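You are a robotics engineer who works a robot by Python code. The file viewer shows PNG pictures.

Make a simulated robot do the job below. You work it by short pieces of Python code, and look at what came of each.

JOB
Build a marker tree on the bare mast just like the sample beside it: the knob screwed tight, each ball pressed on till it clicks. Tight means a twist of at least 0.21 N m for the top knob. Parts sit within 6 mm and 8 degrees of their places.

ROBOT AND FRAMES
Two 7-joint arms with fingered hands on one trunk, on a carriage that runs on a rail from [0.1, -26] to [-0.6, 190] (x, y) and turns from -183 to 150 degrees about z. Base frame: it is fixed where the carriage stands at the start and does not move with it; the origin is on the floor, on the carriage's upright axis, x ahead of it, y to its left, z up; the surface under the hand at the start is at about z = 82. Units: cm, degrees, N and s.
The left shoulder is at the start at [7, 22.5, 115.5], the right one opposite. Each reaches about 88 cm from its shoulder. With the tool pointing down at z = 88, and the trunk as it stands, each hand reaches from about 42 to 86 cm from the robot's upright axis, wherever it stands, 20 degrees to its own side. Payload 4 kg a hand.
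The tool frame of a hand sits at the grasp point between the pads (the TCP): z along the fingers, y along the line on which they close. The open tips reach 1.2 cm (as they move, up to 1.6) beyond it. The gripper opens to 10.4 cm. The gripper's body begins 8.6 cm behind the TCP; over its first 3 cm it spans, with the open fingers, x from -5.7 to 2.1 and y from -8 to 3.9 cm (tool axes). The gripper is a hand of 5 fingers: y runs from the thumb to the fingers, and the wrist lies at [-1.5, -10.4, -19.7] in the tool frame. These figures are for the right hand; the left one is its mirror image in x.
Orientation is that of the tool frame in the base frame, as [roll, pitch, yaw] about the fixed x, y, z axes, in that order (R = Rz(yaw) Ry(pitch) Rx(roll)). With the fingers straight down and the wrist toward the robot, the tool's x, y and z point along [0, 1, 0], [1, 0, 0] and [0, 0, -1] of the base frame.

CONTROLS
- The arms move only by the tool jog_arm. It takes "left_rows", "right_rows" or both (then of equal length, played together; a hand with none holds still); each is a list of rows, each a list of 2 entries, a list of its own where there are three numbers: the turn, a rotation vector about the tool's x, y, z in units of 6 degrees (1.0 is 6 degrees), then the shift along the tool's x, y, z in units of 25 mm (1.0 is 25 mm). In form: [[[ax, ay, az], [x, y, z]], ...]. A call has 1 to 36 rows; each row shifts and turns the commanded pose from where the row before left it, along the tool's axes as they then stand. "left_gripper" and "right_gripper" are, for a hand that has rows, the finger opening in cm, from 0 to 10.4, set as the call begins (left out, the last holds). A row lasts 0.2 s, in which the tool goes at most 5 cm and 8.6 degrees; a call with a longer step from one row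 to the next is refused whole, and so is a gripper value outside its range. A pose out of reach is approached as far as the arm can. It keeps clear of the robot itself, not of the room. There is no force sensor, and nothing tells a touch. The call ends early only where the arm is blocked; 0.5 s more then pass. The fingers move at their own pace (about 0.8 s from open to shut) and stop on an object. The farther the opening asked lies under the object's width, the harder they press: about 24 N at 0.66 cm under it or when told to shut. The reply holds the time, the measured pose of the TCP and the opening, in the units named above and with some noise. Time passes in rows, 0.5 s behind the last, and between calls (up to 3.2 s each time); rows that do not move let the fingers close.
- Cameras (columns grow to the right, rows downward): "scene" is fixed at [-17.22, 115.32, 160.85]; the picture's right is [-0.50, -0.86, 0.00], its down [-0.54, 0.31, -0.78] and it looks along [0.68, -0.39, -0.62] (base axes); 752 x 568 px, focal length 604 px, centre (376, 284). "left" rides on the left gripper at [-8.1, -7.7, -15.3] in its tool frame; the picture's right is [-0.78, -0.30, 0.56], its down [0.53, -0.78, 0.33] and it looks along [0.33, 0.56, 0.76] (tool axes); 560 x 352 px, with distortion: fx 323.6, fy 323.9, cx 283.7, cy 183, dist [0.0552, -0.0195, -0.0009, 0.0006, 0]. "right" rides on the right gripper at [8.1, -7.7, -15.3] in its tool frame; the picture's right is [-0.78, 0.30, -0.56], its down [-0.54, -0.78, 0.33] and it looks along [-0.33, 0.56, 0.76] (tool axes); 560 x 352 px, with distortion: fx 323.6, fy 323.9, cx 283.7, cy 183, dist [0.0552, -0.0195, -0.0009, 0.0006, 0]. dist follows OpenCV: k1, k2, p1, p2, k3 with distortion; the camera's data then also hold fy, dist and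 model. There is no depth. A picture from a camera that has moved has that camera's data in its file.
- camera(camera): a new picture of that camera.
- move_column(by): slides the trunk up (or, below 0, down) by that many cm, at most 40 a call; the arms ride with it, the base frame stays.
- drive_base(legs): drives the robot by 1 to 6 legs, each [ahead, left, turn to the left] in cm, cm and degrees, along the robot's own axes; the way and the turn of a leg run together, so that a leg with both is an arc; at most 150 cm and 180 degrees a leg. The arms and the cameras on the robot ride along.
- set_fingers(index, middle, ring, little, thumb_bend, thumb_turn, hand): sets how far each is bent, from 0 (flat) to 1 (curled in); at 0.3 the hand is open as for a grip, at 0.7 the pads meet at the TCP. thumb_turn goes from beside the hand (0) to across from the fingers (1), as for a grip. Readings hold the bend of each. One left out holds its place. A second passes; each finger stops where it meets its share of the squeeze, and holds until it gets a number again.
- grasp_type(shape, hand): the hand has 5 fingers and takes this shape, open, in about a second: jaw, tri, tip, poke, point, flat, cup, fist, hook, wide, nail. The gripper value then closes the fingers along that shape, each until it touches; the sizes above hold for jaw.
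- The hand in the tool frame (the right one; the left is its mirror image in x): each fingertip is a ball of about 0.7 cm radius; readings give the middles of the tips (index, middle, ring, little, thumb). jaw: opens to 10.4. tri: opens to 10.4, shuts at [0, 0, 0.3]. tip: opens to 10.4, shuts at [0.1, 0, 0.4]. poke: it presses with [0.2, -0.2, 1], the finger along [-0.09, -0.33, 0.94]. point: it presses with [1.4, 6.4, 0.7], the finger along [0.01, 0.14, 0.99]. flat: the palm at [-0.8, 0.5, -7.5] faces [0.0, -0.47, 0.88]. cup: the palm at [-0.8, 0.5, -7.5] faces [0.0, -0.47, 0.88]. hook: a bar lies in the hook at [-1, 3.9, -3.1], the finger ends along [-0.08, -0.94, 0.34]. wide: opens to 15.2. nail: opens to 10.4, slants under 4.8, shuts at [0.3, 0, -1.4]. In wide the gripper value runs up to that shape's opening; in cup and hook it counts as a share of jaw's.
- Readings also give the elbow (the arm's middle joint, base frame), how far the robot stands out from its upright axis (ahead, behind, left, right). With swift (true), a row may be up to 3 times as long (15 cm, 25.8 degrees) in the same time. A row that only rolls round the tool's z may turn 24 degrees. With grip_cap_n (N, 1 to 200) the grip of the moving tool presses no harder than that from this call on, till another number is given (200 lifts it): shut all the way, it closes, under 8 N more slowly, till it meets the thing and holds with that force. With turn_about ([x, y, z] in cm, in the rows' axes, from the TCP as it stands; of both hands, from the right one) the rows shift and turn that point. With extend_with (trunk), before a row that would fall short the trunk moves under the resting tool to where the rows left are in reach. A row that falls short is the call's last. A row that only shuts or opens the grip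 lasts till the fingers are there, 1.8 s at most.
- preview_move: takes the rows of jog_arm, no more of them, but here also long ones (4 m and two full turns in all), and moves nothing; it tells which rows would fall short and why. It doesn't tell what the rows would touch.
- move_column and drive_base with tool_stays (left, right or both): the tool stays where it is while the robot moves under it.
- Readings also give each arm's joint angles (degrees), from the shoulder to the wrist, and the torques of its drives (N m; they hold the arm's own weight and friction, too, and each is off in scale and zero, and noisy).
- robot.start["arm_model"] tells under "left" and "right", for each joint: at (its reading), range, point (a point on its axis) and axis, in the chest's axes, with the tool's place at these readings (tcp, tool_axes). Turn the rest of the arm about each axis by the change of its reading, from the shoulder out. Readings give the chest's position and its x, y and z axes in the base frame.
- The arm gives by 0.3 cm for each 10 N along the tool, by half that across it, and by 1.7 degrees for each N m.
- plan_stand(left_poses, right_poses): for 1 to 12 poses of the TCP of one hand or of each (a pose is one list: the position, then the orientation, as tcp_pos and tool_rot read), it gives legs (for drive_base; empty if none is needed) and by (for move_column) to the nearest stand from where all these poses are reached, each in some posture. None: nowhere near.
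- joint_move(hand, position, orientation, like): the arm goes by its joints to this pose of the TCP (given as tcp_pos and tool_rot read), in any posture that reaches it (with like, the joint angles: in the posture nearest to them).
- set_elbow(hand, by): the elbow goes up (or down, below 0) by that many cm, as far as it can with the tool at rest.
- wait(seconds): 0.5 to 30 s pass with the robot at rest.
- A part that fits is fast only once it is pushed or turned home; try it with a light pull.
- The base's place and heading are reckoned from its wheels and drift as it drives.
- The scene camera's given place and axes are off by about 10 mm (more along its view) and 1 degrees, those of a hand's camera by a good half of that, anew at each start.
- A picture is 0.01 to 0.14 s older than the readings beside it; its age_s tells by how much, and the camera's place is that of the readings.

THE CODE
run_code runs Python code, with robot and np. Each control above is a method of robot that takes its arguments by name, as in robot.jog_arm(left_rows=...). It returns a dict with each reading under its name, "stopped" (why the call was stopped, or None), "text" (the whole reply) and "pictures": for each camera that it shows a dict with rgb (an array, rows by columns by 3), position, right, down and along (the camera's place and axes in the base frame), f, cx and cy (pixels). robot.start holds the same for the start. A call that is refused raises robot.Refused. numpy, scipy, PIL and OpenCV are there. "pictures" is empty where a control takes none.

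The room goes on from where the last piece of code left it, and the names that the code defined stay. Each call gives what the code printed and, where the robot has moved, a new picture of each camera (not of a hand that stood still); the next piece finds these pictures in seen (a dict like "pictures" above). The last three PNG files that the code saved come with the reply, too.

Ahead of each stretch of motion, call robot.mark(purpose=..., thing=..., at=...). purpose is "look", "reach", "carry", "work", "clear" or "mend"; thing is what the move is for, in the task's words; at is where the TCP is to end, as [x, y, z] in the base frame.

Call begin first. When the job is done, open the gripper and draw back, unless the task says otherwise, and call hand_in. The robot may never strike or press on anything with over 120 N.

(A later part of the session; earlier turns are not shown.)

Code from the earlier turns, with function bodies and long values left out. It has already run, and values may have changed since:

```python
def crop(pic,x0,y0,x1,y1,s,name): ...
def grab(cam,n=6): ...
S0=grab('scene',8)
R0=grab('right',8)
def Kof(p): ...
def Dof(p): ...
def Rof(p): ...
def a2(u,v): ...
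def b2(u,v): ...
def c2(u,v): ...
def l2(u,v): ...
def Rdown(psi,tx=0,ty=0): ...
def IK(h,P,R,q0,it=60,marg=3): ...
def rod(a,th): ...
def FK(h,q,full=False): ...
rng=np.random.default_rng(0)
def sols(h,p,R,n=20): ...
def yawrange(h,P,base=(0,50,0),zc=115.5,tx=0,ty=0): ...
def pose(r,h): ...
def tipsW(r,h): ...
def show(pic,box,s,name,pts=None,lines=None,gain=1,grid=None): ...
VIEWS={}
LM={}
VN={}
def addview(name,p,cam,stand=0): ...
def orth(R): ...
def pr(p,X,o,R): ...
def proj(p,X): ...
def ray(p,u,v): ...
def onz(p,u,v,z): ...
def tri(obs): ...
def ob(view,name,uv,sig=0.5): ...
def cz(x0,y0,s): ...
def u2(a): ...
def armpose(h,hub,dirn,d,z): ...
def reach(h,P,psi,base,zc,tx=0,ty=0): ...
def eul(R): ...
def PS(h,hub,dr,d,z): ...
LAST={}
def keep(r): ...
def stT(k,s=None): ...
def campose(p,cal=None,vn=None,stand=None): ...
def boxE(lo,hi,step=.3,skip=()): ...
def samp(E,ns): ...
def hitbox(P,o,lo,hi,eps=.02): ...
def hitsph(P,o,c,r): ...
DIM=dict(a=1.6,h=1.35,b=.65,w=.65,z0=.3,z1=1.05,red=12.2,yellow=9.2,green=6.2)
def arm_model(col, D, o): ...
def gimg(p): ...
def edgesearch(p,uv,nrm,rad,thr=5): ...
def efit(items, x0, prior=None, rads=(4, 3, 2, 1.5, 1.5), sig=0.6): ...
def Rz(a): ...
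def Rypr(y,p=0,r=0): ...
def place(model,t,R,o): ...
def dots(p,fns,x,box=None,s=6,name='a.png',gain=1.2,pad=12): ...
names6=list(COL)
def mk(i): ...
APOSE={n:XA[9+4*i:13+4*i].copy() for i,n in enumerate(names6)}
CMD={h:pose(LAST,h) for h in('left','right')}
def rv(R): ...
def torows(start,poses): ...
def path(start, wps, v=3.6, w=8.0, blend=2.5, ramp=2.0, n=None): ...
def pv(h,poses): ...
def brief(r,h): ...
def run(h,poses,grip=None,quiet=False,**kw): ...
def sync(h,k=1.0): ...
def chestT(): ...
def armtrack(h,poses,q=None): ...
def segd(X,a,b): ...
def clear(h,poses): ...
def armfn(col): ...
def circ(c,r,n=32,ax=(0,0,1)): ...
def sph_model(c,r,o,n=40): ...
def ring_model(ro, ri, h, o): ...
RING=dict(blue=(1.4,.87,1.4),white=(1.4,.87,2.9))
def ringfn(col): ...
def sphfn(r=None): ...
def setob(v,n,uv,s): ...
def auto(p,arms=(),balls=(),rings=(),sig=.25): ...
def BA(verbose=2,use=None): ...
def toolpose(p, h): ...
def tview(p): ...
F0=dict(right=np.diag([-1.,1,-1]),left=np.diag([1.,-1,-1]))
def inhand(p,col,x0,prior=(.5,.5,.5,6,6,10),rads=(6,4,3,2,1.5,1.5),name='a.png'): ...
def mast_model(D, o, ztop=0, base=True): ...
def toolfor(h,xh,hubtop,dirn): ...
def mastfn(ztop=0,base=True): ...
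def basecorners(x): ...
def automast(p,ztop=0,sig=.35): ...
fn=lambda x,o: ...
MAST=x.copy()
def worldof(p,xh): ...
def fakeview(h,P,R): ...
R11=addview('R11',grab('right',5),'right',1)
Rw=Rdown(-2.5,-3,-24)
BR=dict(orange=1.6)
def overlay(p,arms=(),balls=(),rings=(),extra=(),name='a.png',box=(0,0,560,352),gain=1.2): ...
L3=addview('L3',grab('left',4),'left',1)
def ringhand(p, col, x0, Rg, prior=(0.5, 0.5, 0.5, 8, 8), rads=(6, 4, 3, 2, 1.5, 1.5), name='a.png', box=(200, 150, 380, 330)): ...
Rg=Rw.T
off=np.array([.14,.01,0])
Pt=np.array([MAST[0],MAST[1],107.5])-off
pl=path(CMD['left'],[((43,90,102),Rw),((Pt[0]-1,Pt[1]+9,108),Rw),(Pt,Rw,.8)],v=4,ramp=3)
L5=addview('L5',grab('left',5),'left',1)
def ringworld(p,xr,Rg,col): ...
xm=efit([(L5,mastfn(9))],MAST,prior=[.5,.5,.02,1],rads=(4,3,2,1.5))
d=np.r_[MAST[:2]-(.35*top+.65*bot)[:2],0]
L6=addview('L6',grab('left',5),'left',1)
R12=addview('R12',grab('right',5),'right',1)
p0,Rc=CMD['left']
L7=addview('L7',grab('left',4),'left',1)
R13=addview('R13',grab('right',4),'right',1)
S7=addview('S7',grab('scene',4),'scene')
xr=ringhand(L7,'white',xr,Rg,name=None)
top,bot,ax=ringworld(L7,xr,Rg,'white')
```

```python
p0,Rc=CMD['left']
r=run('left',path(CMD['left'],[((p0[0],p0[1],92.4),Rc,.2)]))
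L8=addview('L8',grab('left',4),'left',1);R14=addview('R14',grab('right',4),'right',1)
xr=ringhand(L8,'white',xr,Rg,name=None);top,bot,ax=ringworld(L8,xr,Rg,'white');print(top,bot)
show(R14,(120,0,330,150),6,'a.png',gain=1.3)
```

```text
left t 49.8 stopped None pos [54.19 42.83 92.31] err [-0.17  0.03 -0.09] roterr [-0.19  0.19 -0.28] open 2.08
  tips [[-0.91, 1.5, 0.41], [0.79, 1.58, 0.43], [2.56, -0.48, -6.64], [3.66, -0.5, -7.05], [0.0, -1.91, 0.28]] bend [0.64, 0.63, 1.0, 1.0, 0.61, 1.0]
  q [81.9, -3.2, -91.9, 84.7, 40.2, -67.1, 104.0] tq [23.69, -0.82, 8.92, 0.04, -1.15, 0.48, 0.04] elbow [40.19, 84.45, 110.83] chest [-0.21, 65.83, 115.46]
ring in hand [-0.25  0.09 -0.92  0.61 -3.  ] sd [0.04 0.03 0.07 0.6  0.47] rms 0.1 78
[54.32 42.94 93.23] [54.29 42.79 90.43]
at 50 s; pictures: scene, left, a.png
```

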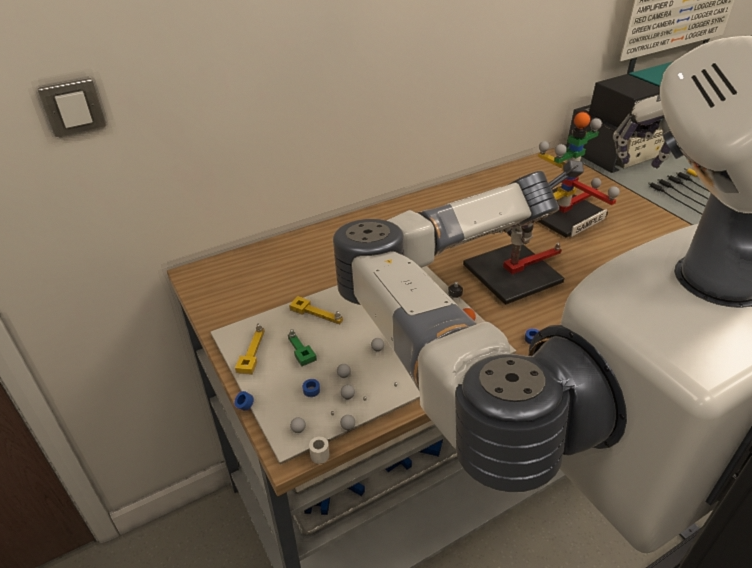

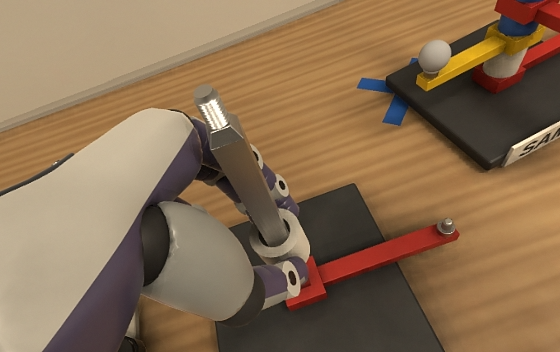

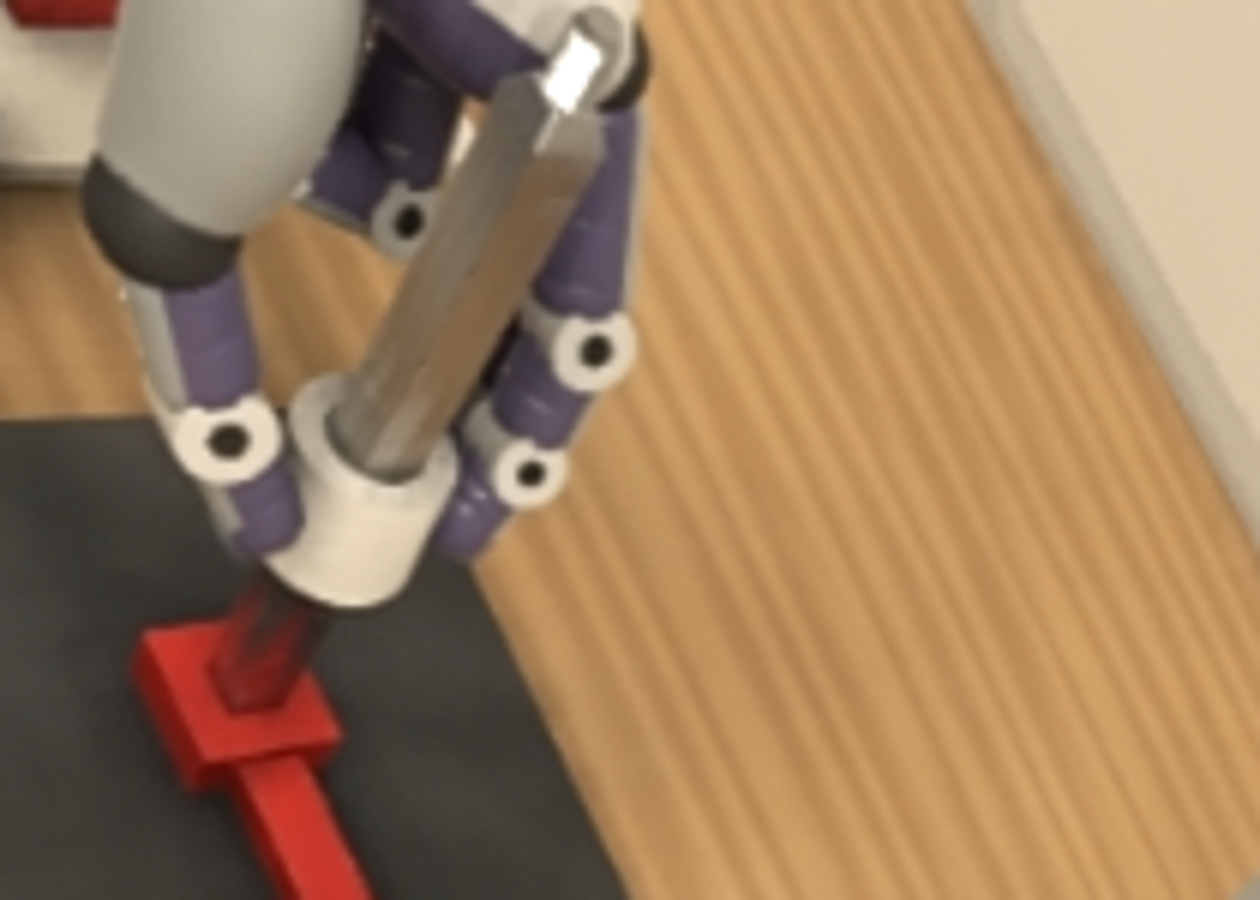

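```python
p0,Rc=CMD['left']
r=run('left',path(CMD['left'],[((p0[0],p0[1],87.6),Rc,.25),((p0[0],p0[1],86.72),Rc,.12)]))
L9=addview('L9',grab('left',4),'left',1);R15=addview('R15',grab('right',4),'right',1)
xr=ringhand(L9,'white',xr,Rg,name=None);top,bot,ax=ringworld(L9,xr,Rg,'white');print(top,bot)
def onmast(p,col,dirn,z0,name=None):
    fn=lambda x,o:armfn(col)(np.r_[MAST[0]+x[3],MAST[1]+x[4],x[0],MAST[3]+dirn+x[1],x[2],0],o)
    x=efit([(p,fn)],[z0,0,0,0,0],prior=[2,3,4,.05,.05],rads=(5,3,2,1.5));print('hub top z, yaw, pitch',x,round(efit.rms,2),efit.n)
    if name:dots(p,[fn],x,name=name)
    return x
onmast(R15,'red',-90,84.8);onmast(L9,'red',-90,84.8)
show(R15,(100,30,290,200),6,'a.png',gain=1.5)
```

```text
left t 52.1 stopped None pos [54.15 42.72 86.69] err [-0.21 -0.08 -0.03] roterr [-0.1  0.  -0.2] open 2.09
  tips [[-0.91, 1.5, 0.41], [0.78, 1.58, 0.33], [2.56, -0.48, -6.64], [3.66, -0.5, -7.05], [-0.07, -1.97, 0.38]] bend [0.64, 0.63, 1.0, 1.0, 0.61, 1.0]
  q [73.8, -3.5, -92.4, 81.9, 32.5, -64.7, 103.4] tq [21.64, -1.55, 7.07, 0.25, -0.63, 0.08, -0.02] elbow [39.27, 84.27, 106.31] chest [-0.29, 65.78, 115.53]
ring in hand [-0.32  0.11 -0.91 -0.1  -0.57] sd [0.04 0.03 0.07 0.69 0.39] rms 0.14 77
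[54.35 42.87 87.71] [54.36 42.83 84.91]
hub top z, yaw, pitch [84.9   0.22 -0.98  0.   -0.04] 0.15 121
hub top z, yaw, pitch [85.16  0.5   0.03  0.    0.08] 0.13 118
at 52 s; pictures: scene, left, a.png
```

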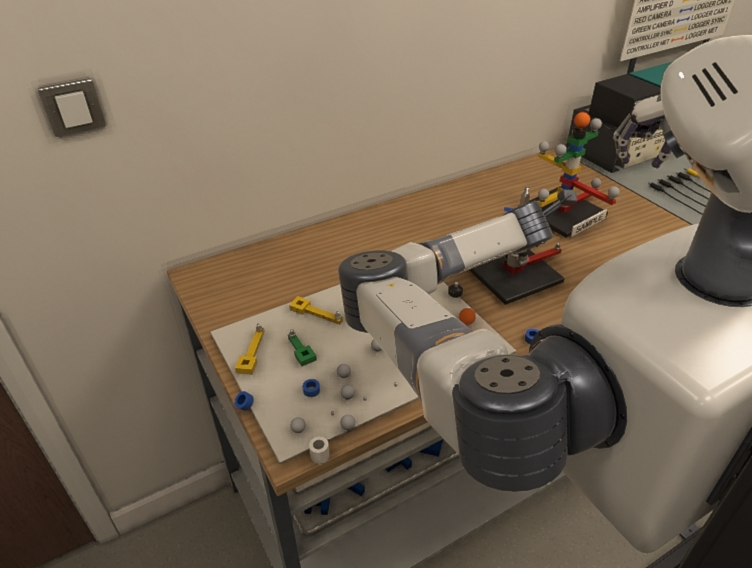

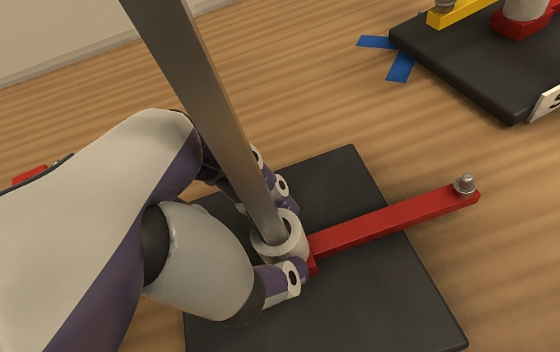

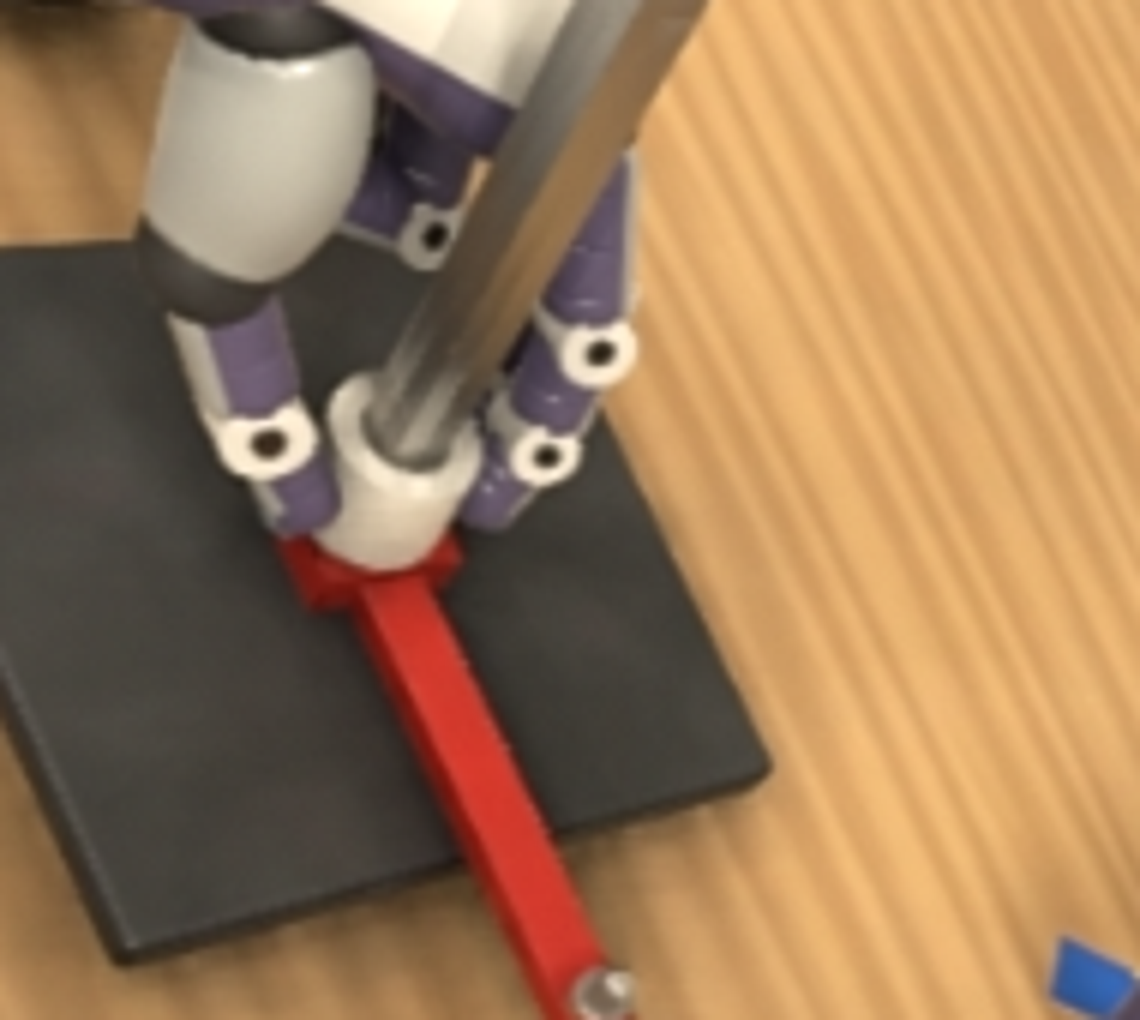

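```python
def grasp_arm(h,n,d=3.8):
    P_,psi=armpose(h,LM[n+'hub'],APOSE[n][3],d,LM[n+'hub'][2]-1.33+1.17);return P_,Rdown(psi),psi
def pvw(h,wps): 
    print(robot.preview_move(**{h+'_rows':torows(CMD[h],[(np.array(w[0],float),w[1]) for w in wps])})['text'])
p0,Rc=CMD['left']
for n in('y1','y2'):
    Pg,Rgp,psi=grasp_arm('left',n);print(n,Pg,psi)
    w=[(p0+[0,5,6],Rc),((57,66,95),Rdown(psi*.4)),(Pg+[0,0,7],Rgp),(Pg,Rgp),(Pg+[0,0,8],Rgp),((57,66,107),Rdown(psi*.4))]
    pvw('left',w);pvw('left',w+[((54.4,46.6,107),Rdown(-2.6)),((54.4,46.6,97),Rdown(-2.6))])
pvw('left',[(p0+[0,5,6],Rc),((57,66,107),Rdown(-40)),((58,42.6,107),Rdown(-92.6)),((58,42.6,97),Rdown(-92.6))])
```

```text
y1 [63.   83.82 84.01] 122.47640916546379
every row is in reach
left fingertips at the last pose, as now bent (base frame): [[58.6, 66.6, 106.5], [57.4, 67.8, 106.6], [54.7, 67.4, 113.5], [53.8, 68.1, 114.0], [55.8, 64.5, 106.6]]
every row is in reach
left fingertips at the last pose, as now bent (base frame): [[55.8, 45.7, 96.5], [56.0, 47.3, 96.6], [54.0, 49.2, 103.5], [54.0, 50.3, 104.0], [52.4, 46.6, 96.6]]
y2 [59.64 98.21 84.02] -127.32007273204377
every row is in reach
left fingertips at the last pose, as now bent (base frame): [[57.2, 64.3, 106.5], [58.6, 65.3, 106.6], [58.7, 68.0, 113.5], [59.5, 68.7, 114.0], [55.7, 67.4, 106.6]]
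every row is in reach
left fingertips at the last pose, as now bent (base frame): [[55.8, 45.7, 96.5], [55.9, 47.3, 96.6], [54.0, 49.2, 103.5], [54.0, 50.3, 104.0], [52.4, 46.6, 96.6]]
every row is in reach
left fingertips at the last pose, as now bent (base frame): [[56.9, 41.2, 96.5], [58.6, 41.0, 96.6], [60.5, 42.9, 103.5], [61.6, 42.9, 104.0], [57.9, 44.5, 96.6]]
at 52 s; pictures: scene
```

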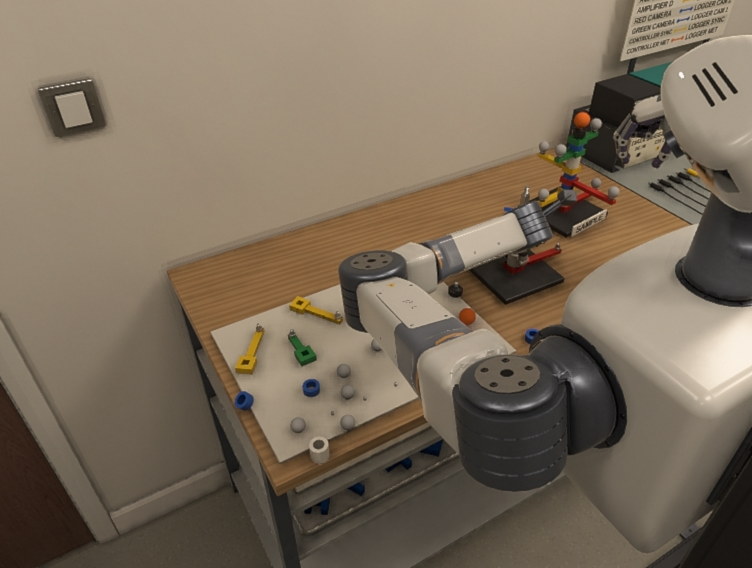

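```python
print('back edge',onz(S0,170,270,82),onz(S0,400,196,82))
p0,Rc=CMD['left']
robot.mark(purpose='clear',thing='first white spacer',at=list(p0+[0,6,5]))
r=run('left',[(p0,Rc)]+path(CMD['left'],[(p0+[0,6,5],Rc,.6)]),grip=4.4,quiet=True)
Pg,Rgp,psi=grasp_arm('left','y1')
robot.mark(purpose='reach',thing='first yellow arm',at=list(Pg))
pl=path(CMD['left'],[((57,66,95),Rdown(45)),(Pg+[0,0,5],Rgp)],ramp=3,w=8.2);clear('left',pl)
r=run('left',pl,grip=3.2)
L10=addview('L10',grab('left',5),'left',1)
overlay(L10,['y1','y2','g2'],['ball1','ball2','ball3','ball4','ball5'],['w2','b2'])
```

```text
back edge [ 92.36 104.5   82.  ] [92.92 46.45 82.  ]
arm axis clearance {'mast': np.float64(19.9), 's_top': np.float64(46.4), 's_gL': np.float64(42.6)} allok True q end [  88.    8. -103.   45.   84. -114.  157.] elbow [ 40.68  91.16 114.22]
left t 58.9 stopped None pos [62.92 83.82 88.94] err [-0.08  0.   -0.07] roterr [ 0.03  0.14 -0.18] open 3.0
  tips [[-0.9, 2.31, 0.37], [0.91, 2.3, 0.23], [2.53, -0.71, -5.46], [3.61, -0.85, -6.07], [0.08, -2.41, 0.33]] bend [0.57, 0.58, 0.95, 0.96, 0.59, 1.0]
  q [88.4, 8.1, -102.9, 45.0, 84.3, -114.1, 156.8] tq [29.02, 0.46, 5.46, -1.54, -0.37, -1.14, 0.04] elbow [40.57, 91.18, 114.21] chest [-0.05, 65.88, 115.5]
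at 59 s; pictures: scene, left, a.png
```

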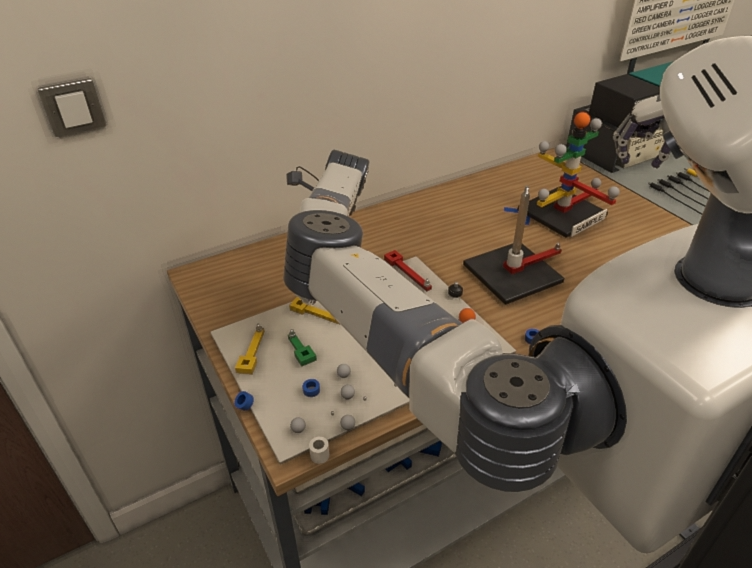

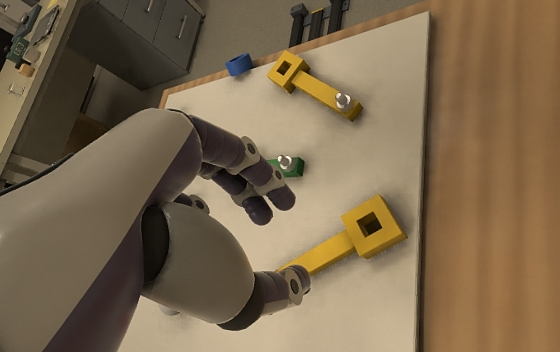

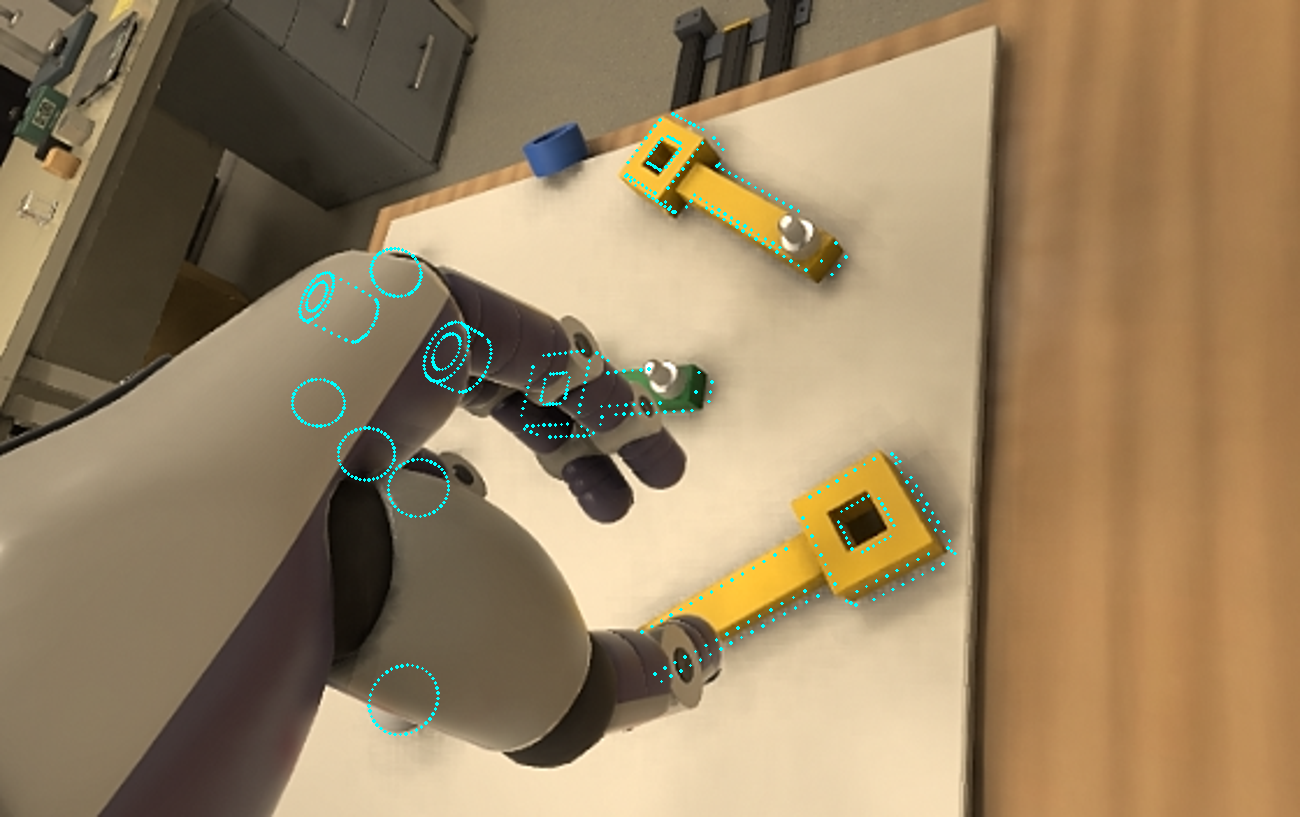

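```python
for n in('y1','y2'):
    x=efit([(L10,armfn('yellow'))],np.r_[LM[n+'hub'],APOSE[n][3]],prior=[.5,.5,.5,2],rads=(6,5,4,3,2,1.5,1.5));print(n,x,efit.rms,efit.n);setob('L10',n+'hub',proj(L10,x[:3])[0],.25)
ob('L10','m1',(429.5,11.5),.7)
auto(L3,['y2','g2'],['ball2','ball3','ball4','ball5'],['w1','w2','b2'])
BA(1);MAST[:3]=np.mean([LM['bc%d'%i] for i in range(4)],0);print(MAST,VN['L10'])
for n in names6:print(n,LM[n+'hub'])
# hub relative to the tool, from this picture
def reltool(p,X):
    o,R=campose(p);ot,Rt=campose(tview(p));A=R.T@Rt;return A.T@(X-o)+ot,A
xt,A=reltool(L10,LM['y1hub']);print(xt,'implied tcp',LM['y1hub']-A@xt,CMD['left'][0],LAST['left_tcp_pos'])
```

```text
y1 [  65.87   85.98   83.92 -147.42] 0.16127073225577385 121
y2 [ 56.19 100.61  83.91 -37.02] 0.1445340773959464 125
L3 [('y2', 0.13, 129.0, -37.1), ('g2', 0.15, 102.0, 0.0), ('ball2', 0.1, 39.0, 1.19), ('ball3', 0.15, 40.0, 1.2), ('ball4', 0.18, 43.0, 1.19), ('ball5', 0.15, 44.0, 1.2), ('w1', 0.14, 98.0), ('w2', 0.14, 100.0), ('b2', 0.2, 102.0)]
{'scene': array([-0.37,  0.59, -1.12,  0.82,  0.64, -0.18]), 'left': array([ 0.11,  0.24,  0.13,  0.19, -0.09,  0.08]), 'right': array([-0.62, -0.09,  0.5 , -0.74, -0.18, -0.02])} {0: array([ 0.02, -0.05,  0.07]), 1: array([0., 0., 0.])} cost 47.9 420
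sd [0.15 0.19 0.12 0.1  0.08 0.06 0.06 0.06 0.06 0.1  0.09 0.08 0.06 0.06 0.06 0.1  0.1  0.07 0.1  0.13 0.11]
[('L0', 'tl2', [-0.7, -1.2]), ('R0', 'tr2', [0.4, 1.8])]
[54.19 42.8  83.51 -2.63] [ 0.07 -0.02  0.07 -0.06  0.01  0.09]
red1 [70.11 62.24 84.1 ]
red2 [53.37 76.62 84.22]
g1 [60.97 68.22 84.23]
g2 [53.31 90.62 84.22]
y1 [66.11 85.88 84.23]
y2 [ 56.5  100.48  84.23]
[-3.91 -0.09  4.61] implied tcp [62.76 83.86 88.85] [63.   83.82 89.01] [62.92, 83.82, 88.94]
at 59 s; pictures: none, as the robot has not moved
```

```python
for z in(84.9,86,87):onmast(R14,'red',-90,z)
onmast(R13,'red',-90,91.5)
def pick_arm(h,n,p,d=3.8,zt=-.18):
    xt,A=reltool(p,LM[n+'hub']);p0,Rc=CMD[h];s=1 if h=='right' else -1
    dv=A@(xt-np.array([s*d,0,zt]));Pg=p0+dv;print('move',dv,'to',Pg)
    run(h,path(CMD[h],[(Pg+[0,0,1.2],Rc,.5),(Pg,Rc,.2)]))
    run(h,[CMD[h]],grip=0,grip_cap_n=200)
    return Pg
Pg=pick_arm('left','y1',L10)
robot.mark(purpose='carry',thing='first yellow arm',at=[54.4,46.6,89.0])
p0,Rc=CMD['left']
r=run('left',path(CMD['left'],[(p0+[0,0,4],Rc,.5)]))
L11=addview('L11',grab('left',4),'left',1)
xh=inhand(L11,'yellow',[-3.8,0,-.18,0,0,0])
```

```text
hub top z, yaw, pitch [84.9   0.85  0.11 -0.   -0.01] 0.17 134
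hub top z, yaw, pitch [82.04  3.39 12.16  1.98  1.34] 0.39 102
hub top z, yaw, pitch [86.36  0.46 -8.96 -0.02  0.01] 0.26 59
hub top z, yaw, pitch [91.63 -0.28  0.88 -0.02 -0.06] 0.15 135
move [ 0.13 -0.01 -4.79] to [63.13 83.81 84.21]
left t 60.4 stopped None pos [63.12 83.88 84.09] err [-0.01  0.07 -0.12] roterr [-0.02  0.22 -0.08] open 3.0
  tips [[-0.9, 2.31, 0.37], [0.91, 2.3, 0.23], [2.53, -0.71, -5.46], [3.61, -0.85, -6.07], [0.08, -2.41, 0.33]] bend [0.57, 0.58, 0.95, 0.96, 0.59, 1.0]
  q [84.7, 5.8, -105.8, 40.1, 84.4, -109.5, 155.5] tq [29.28, -0.19, 4.44, -1.6, -0.5, -0.89, 0.02] elbow [40.58, 89.99, 111.28] chest [-0.14, 65.77, 115.19]
left t 61.8 stopped None pos [63.12 83.87 84.11] err [-0.01  0.06 -0.1 ] roterr [-0.02  0.22 -0.08] open 0.76
  tips [[-0.87, 1.02, 0.52], [0.68, 1.1, 0.43], [2.44, -0.75, -5.74], [3.63, -0.81, -6.48], [0.11, -1.26, 0.3]] bend [0.67, 0.67, 0.96, 0.97, 0.66, 1.0]
  q [84.7, 5.8, -105.8, 40.2, 84.4, -109.5, 155.5] tq [29.39, -0.37, 4.38, -1.34, -0.44, -1.01, 0.05] elbow [40.58, 89.99, 111.28] chest [-0.13, 65.76, 115.19]
left t 63.1 stopped None pos [63.1  83.86 88.13] err [-0.03  0.05 -0.08] roterr [-0.02  0.22 -0.08] open 0.56
  tips [[-1.0, 0.88, 0.48], [0.68, 1.1, 0.43], [2.44, -0.52, -6.57], [3.65, -0.62, -7.09], [0.11, -1.26, 0.3]] bend [0.68, 0.67, 1.0, 1.0, 0.66, 1.0]
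  q [88.1, 7.4, -103.9, 43.5, 84.8, -113.3, 156.0] tq [30.15, 0.6, 5.2, -1.34, -0.37, -1.13, 0.07] elbow [40.9, 90.8, 113.73] chest [-0.13, 65.76, 115.19]
in hand [-3.68 -0.02  0.06 -2.86  0.29 23.8 ] sd [0.03 0.06 0.13 0.46 0.77 1.04] rms 0.3 78
at 63 s; pictures: scene, left, a.png
```

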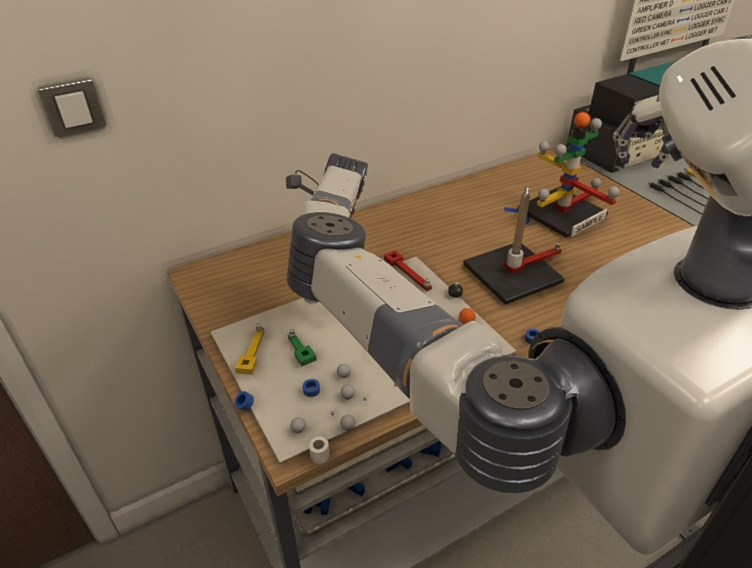

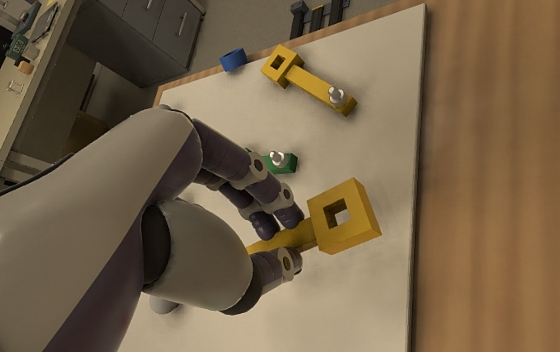

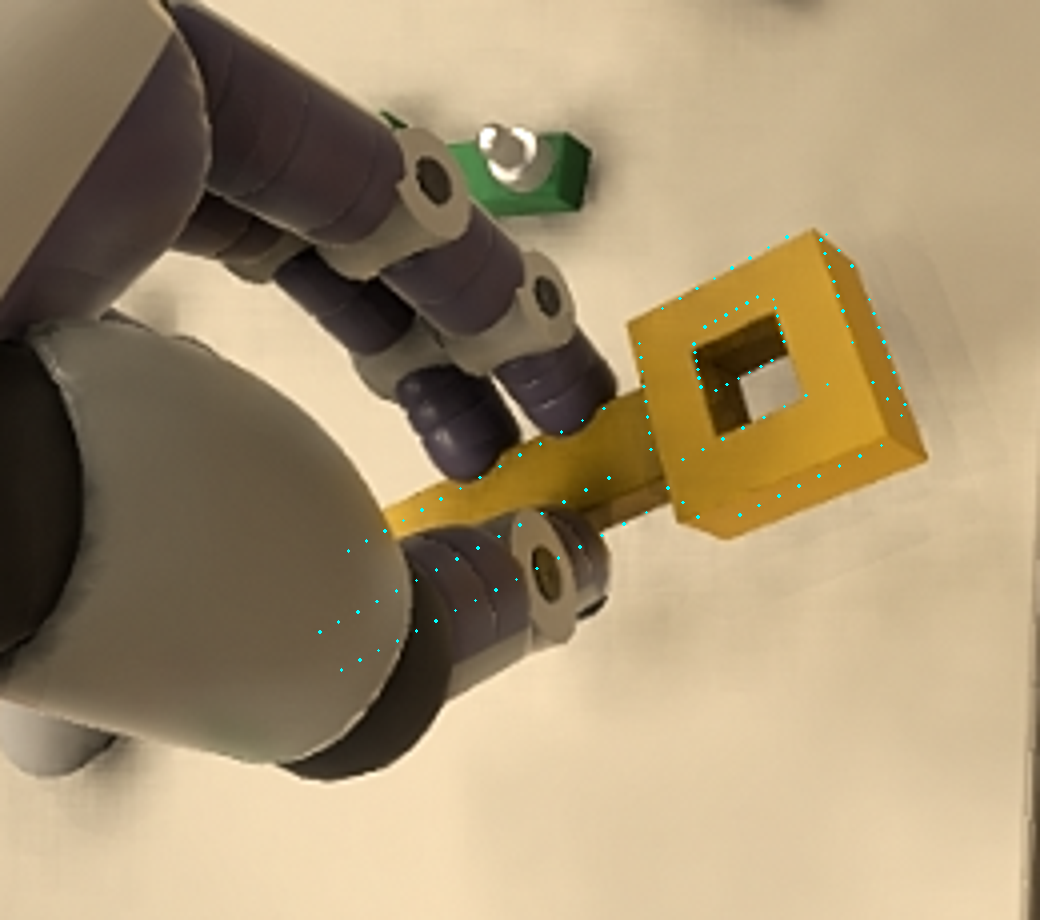

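```python
def escore(p,fn,x):
    o,R=campose(p);P,T,vis=fn(x,o);uv=pr(p,P,o,R);t=pr(p,P+.05*T,o,R)-uv;t/=np.linalg.norm(t,axis=1)[:,None]+1e-9;n=np.c_[-t[:,1],t[:,0]]
    off,ok,w=edgesearch(p,uv,n,1.5);return float((w*np.exp(-.5*(off/.5)**2))[ok&vis].sum())
def mfit(q,fn,x0,prior,spread,n=14,rads=(4,3,2,1.5,1.5)):
    best=None;x0=np.array(x0,float)
    for i in range(n):
        xs=x0+(rng.normal(size=len(x0))*np.array(spread) if i else 0)
        try:x=efit([(q,fn)],xs,prior=prior,rads=rads)
        except Exception as e:continue
        s=escore(q,fn,x)
        if best is None or s>best[0]:best=(s,x)
    x=efit([(q,fn)],best[1],prior=prior,rads=(1.5,1.5));mfit.score=best[0];return x
def inhand(p,col,x0,prior=(.5,.5,.5,6,6,10),n=8,name='a.png',**k):
    h=p['cam'];q=tview(p);fn=lambda x,o: place(lambda ol:arm_model(col,DIM,ol),x[:3],F0[h]@Rypr(*x[3:]),o)
    x=mfit(q,fn,x0,prior,[.15,.15,.1,3,2,4],n);print('in hand',x,'sd',efit.sd,'rms',round(efit.rms,2),efit.n,round(mfit.score))
    if name:dots(q,[fn],x,box=(150,120,410,350),name=name,s=4)
    return x
xh=inhand(L11,'yellow',[-3.8,0,-.18,0,0,0],n=16)
```

```text
in hand [-3.65 -0.56 -0.1  -7.38  1.49  1.65] sd [0.02 0.03 0.06 0.33 0.66 0.84] rms 0.18 106 73
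at 63 s; pictures: a.png
```

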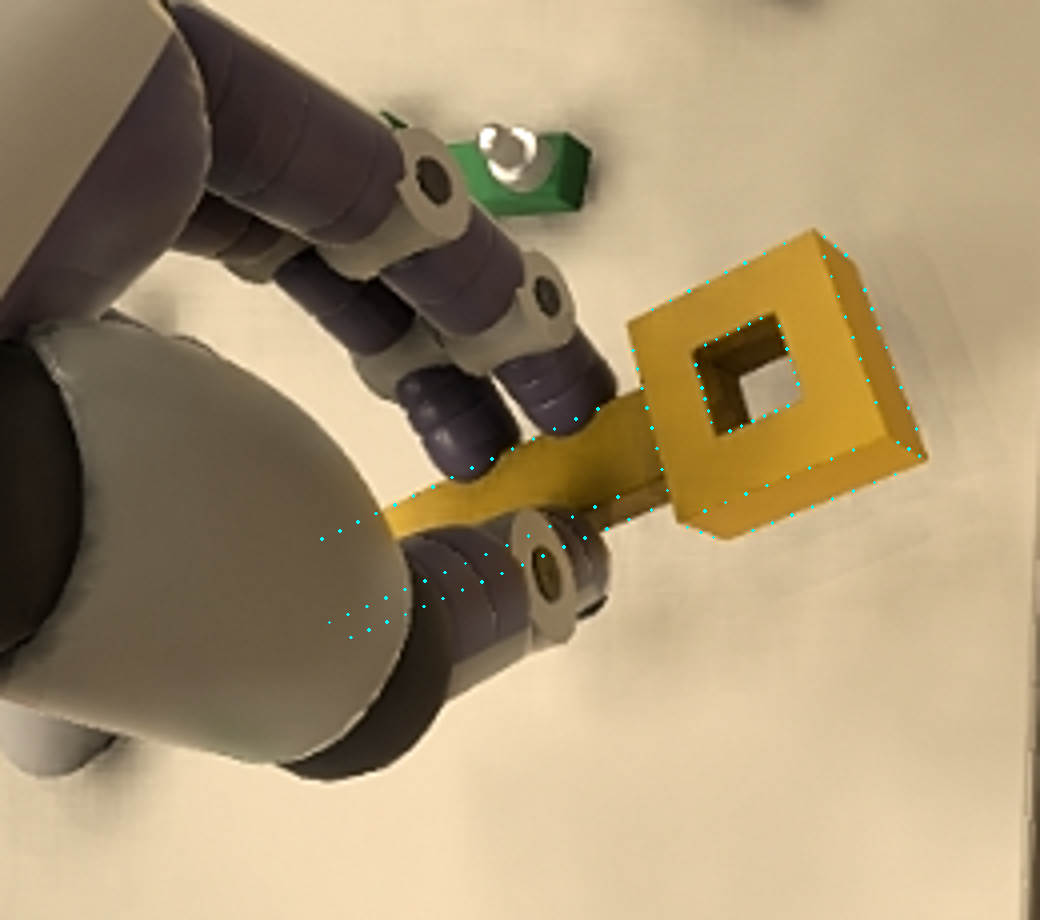

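```python
Pt,Rt=toolfor('left',xh,[MAST[0]+.1,MAST[1],107.3],MAST[3]+90)
pl=path(CMD['left'],[((60,77,98),Rdown(85)),((Pt[0]+1,Pt[1]+9,107.5),Rdown(20)),(Pt,Rt,.8)],v=3.6,w=8,ramp=3);clear('left',pl);pv('left',pl)
r=run('left',pl)
def checkarm(h,name,col,dirn,xh,ztop,n=6):
    p=addview(name,grab(h,5),h,1);xh=inhand(p,col,xh,n=n,name=None);hw,aw=worldof(p,xh)
    xm=efit([(p,mastfn(ztop))],MAST,prior=[.5,.5,.02,.5],rads=(4,3,2,1.5));print('hub',hw,aw,'mast in this view',xm,round(efit.rms,2),efit.n)
    print('hub-mast',hw[:2]-xm[:2],'dyaw',(aw[0]-dirn-MAST[3]+180)%360-180)
    dots(p,[lambda x,o:mastfn(ztop)(xm,o),lambda x,o:armfn(col)(np.r_[hw,aw],o)],None,box=(280,130,560,352) if h=='left' else(0,130,290,352),name='a.png',gain=1.3)
    return p,xh,hw,aw,xm
p,xh,hw,aw,xm=checkarm('left','L12','yellow',90,xh,4.3)
```

```text
arm axis clearance {'mast': np.float64(25.5), 's_top': np.float64(42.2), 's_gL': np.float64(41.5)} allok True q end [110. -14. -93.  69.  72. -89.  87.] elbow [ 37.4   78.13 126.29]
19 every row is in reach
left fingertips at the last pose, as now bent (base frame): [[55.5, 45.6, 106.8], [55.5, 47.4, 106.9], [53.6, 48.8, 113.7], [53.4, 50.0, 114.4], [53.2, 46.5, 106.9]]
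left t 67.4 stopped None pos [ 54.57  46.62 107.25] err [ 0.03  0.13 -0.05] roterr [-0.26  0.    0.01] open 0.52
  tips [[-0.9, 1.0, 0.42], [0.81, 0.95, 0.41], [2.44, -0.52, -6.57], [3.65, -0.62, -7.09], [-0.09, -1.33, 0.28]] bend [0.67, 0.68, 1.0, 1.0, 0.66, 1.0]
  q [110.2, -13.9, -93.8, 69.6, 72.4, -88.3, 88.0] tq [22.55, 2.53, 7.38, -2.16, -1.16, 0.06, 0.1] elbow [37.19, 78.5, 126.54] chest [-0.2, 65.79, 115.54]
in hand [-3.8  -0.16 -0.   -1.16 -0.01  0.49] sd [0.02 0.03 0.06 0.35 0.67 0.6 ] rms 0.09 106 79
hub [ 54.54  42.77 107.16] [93.42 -1.17 -1.56] mast in this view [54.01 42.92 83.65 -2.44] 0.15 137
hub-mast [ 0.52 -0.16] dyaw 6.047605303748384
at 67 s; pictures: scene, left, a.png
```

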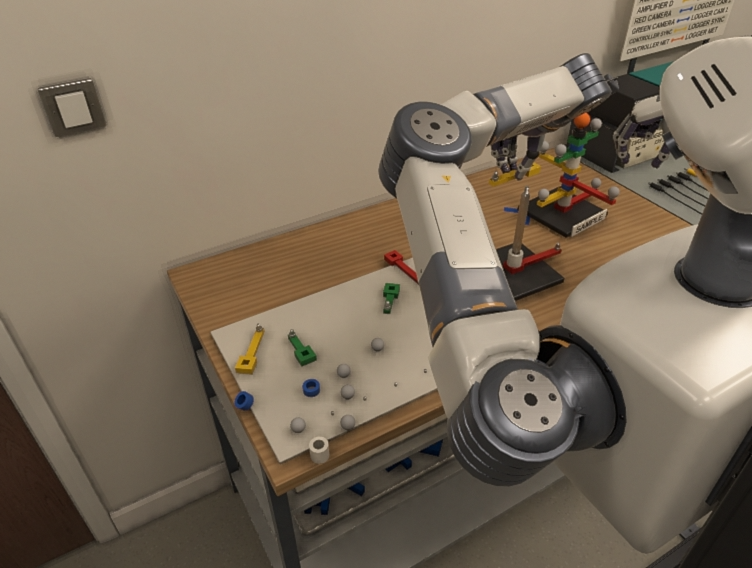

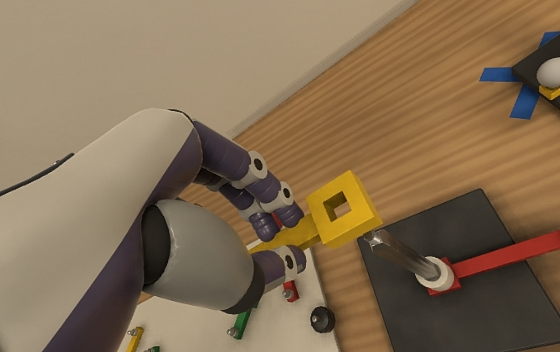

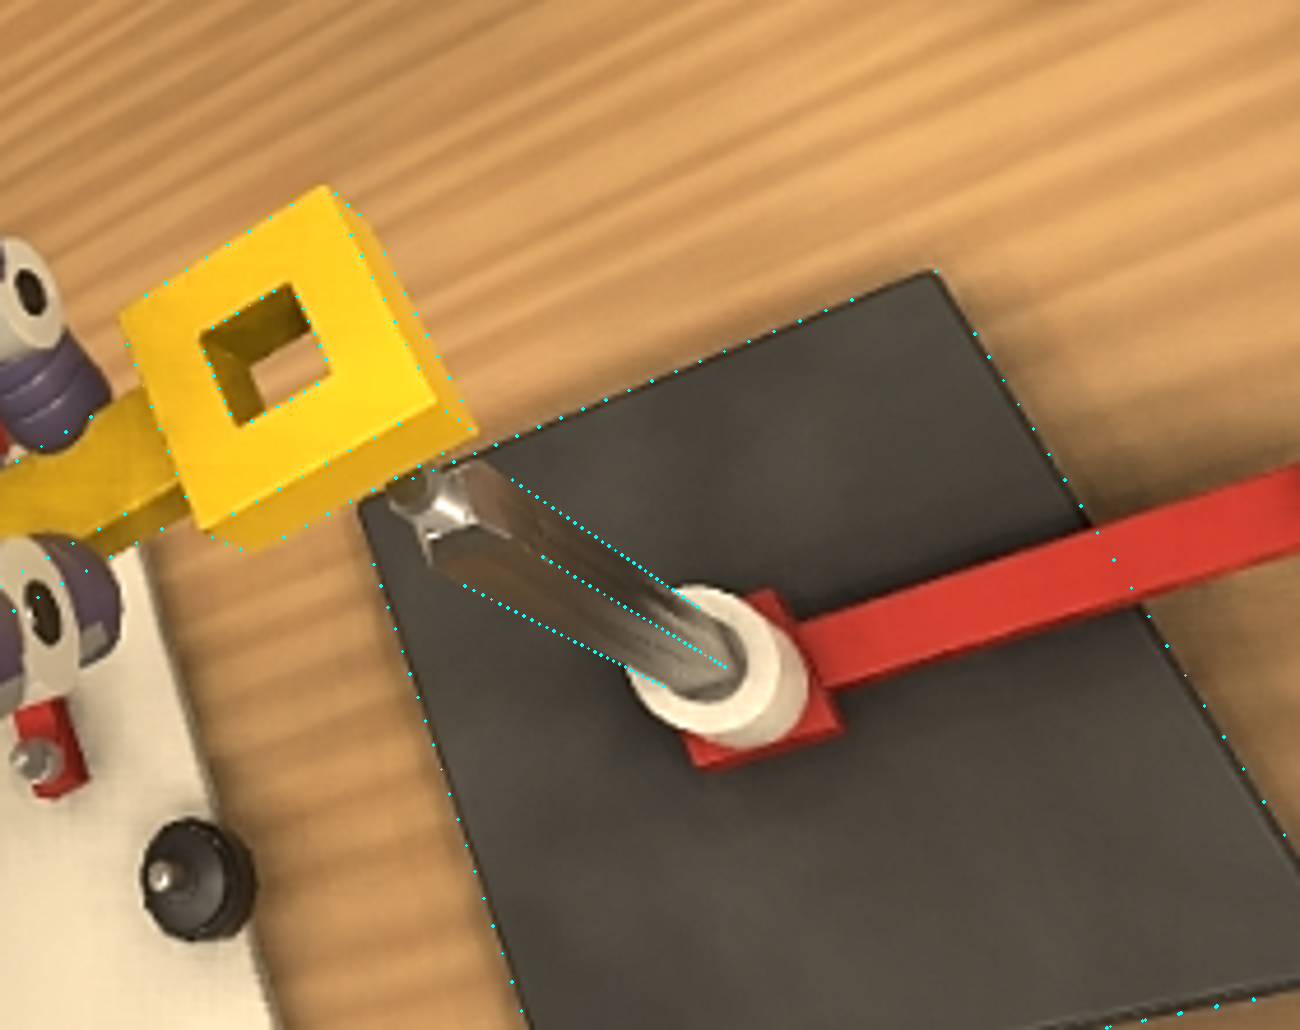

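```python
def corrected(h,hw,aw,target,dirn,pitch=0):
    p0,Rc=CMD[h];D=Rypr(dirn,pitch,0)@Rypr(*aw).T
    return np.array(target)+D@(p0-hw),D@Rc
def mastxy(p,xm):
    o,_=campose(p);X=o+(xm[:3]-o)*(MAST[2]-o[2])/(xm[2]-o[2]);return .5*(X[:2]+xm[:2])
mx=mastxy(p,xm)
P1,R1_=corrected('left',hw,aw,[*mx,105.2],MAST[3]+90,-1)
r=run('left',path(CMD['left'],[(P1,R1_,.35),(P1+[0,0,-2.0],R1_,.18)]))
p,xh,hw,aw,xm=checkarm('left','L13','yellow',90,xh,4.3)
show(p,(285,160,400,265),9,'a.png',gain=1.3)
```

```text
left t 69.3 stopped None pos [ 54.41  46.65 103.25] err [-0.02  0.02 -0.07] roterr [ 0.06 -0.04 -0.14] open 0.54
  tips [[-0.82, 1.07, 0.52], [0.81, 0.95, 0.41], [2.44, -0.52, -6.57], [3.65, -0.62, -7.09], [-0.15, -1.2, 0.3]] bend [0.66, 0.68, 1.0, 1.0, 0.66, 1.0]
  q [103.5, -11.4, -92.9, 73.5, 67.1, -85.5, 84.6] tq [23.56, 1.71, 7.42, -1.93, -1.07, 0.15, 0.08] elbow [38.85, 79.79, 123.34] chest [-0.21, 65.72, 115.62]
in hand [-3.75 -0.06  0.05  0.1  -0.7   1.12] sd [0.02 0.03 0.06 0.37 0.69 0.62] rms 0.15 105 79
hub [ 54.24  42.74 103.1 ] [88.59 -1.84  0.75] mast in this view [54.14 42.71 83.65 -2.41] 0.17 159
hub-mast [0.1  0.03] dyaw 1.2248432088657637
at 69 s; pictures: scene, left, a.png
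```

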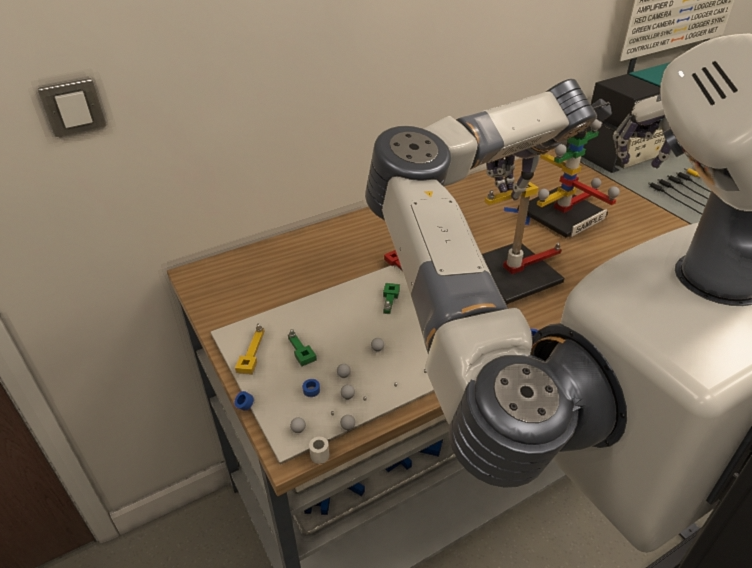

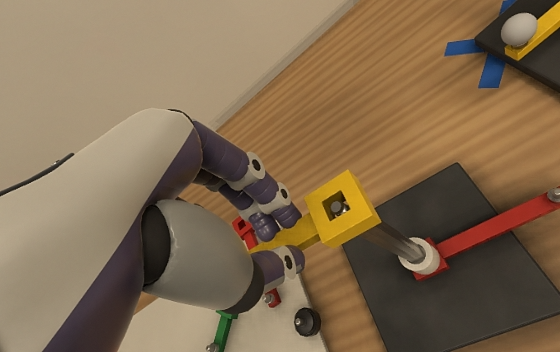

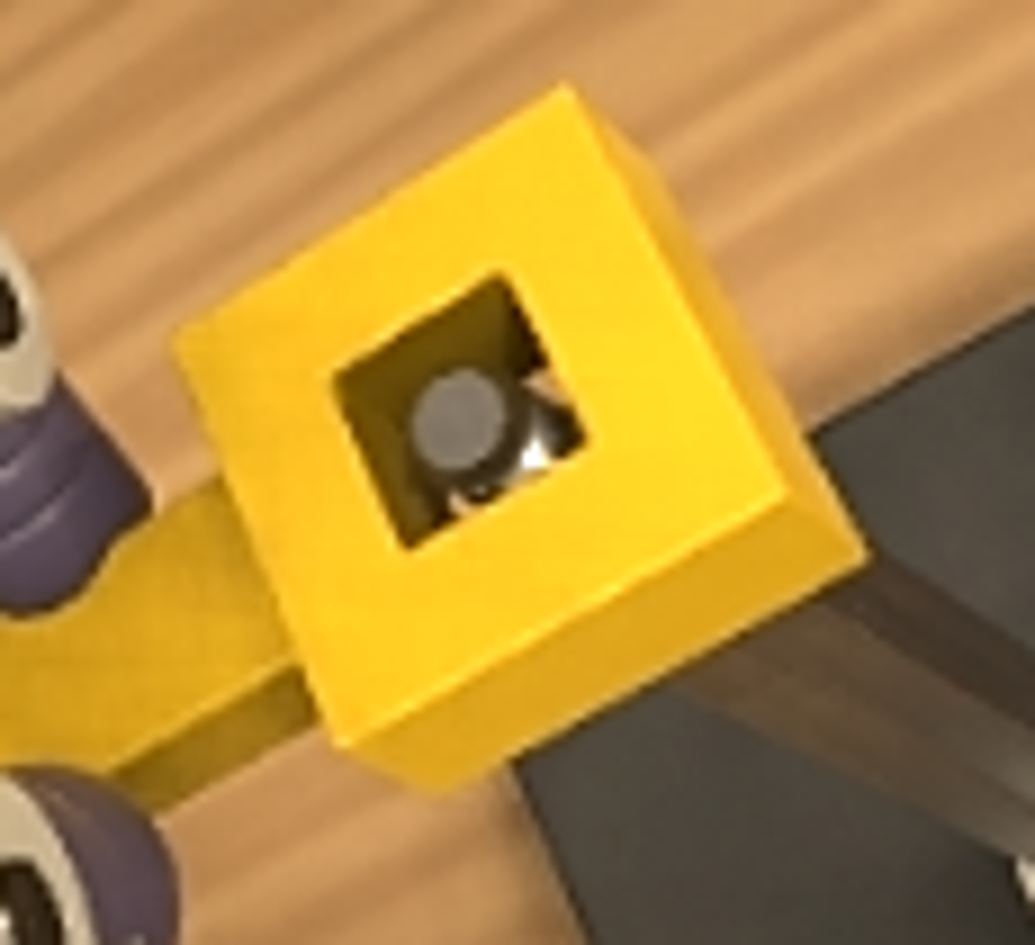

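```python
def slide_arm(h,col,xh,ztop,zseat,first=None,tag='Ls'):
    x0=xh.copy();k=0
    n=int(np.ceil((ztop-zseat)/4.7));step=(ztop-zseat)/n
    for k in range(n):
        p0,Rc=CMD[h]
        if k==0 and first is not None: w=[(first[0]+[0,0,-.3],first[1],.1),(first[0]+[0,0,-min(2,step-.1)],first[1],.14),(first[0]+[0,0,-step],first[1],.2)]
        else: w=[(p0+[0,0,-step],Rc,.22)]
        r=run(h,path(CMD[h],w),quiet=True)
        p=addview(tag+str(len(VIEWS)),grab(h,3),h,1);xh=inhand(p,col,xh,n=4,name=None)
        e=pose(r,h)[0]-CMD[h][0];print('z',round(CMD[h][0][2],2),'err',e,'tq',r[h+'_joint torques'][:3],'open',r[h+'_opening'])
        if xh[2]<x0[2]-.3 or xh[4]>x0[4]+4 or e[2]>.15 or mfit.score<25: print('STOP: sticking');break
    return p,xh
P1,R1_=corrected('left',hw,aw,[hw[0]-.04,hw[1],hw[2]],MAST[3]+90.3,-1.5)
p,xh=slide_arm('left','yellow',xh,hw[2],89.35,(P1,R1_))
Rr=addview('R16',grab('right',4),'right',1);show(Rr,(100,0,290,170),6,'a.png',gain=1.4)
```

```text
in hand [-3.77 -0.09 -0.13 -0.25  0.91  1.32] sd [0.02 0.03 0.08 0.42 0.74 0.61] rms 0.16 92 60
z 98.71 err [-0.11  0.09 -0.15] tq [23.54, 1.22, 8.14] open 0.51
in hand [-3.78 -0.09 -0.1  -0.41  0.86  1.41] sd [0.02 0.03 0.08 0.39 0.66 0.65] rms 0.15 89 62
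z 94.13 err [-0.04  0.07 -0.14] tq [23.17, -0.16, 8.47] open 0.51
in hand [-3.77 -0.13 -0.1  -0.86  0.76  1.48] sd [0.02 0.03 0.08 0.39 0.67 0.63] rms 0.17 94 63
z 89.54 err [-0.08 -0.   -0.1 ] tq [23.91, -1.08, 7.94] open 0.51
at 75 s; pictures: scene, left, a.png
```

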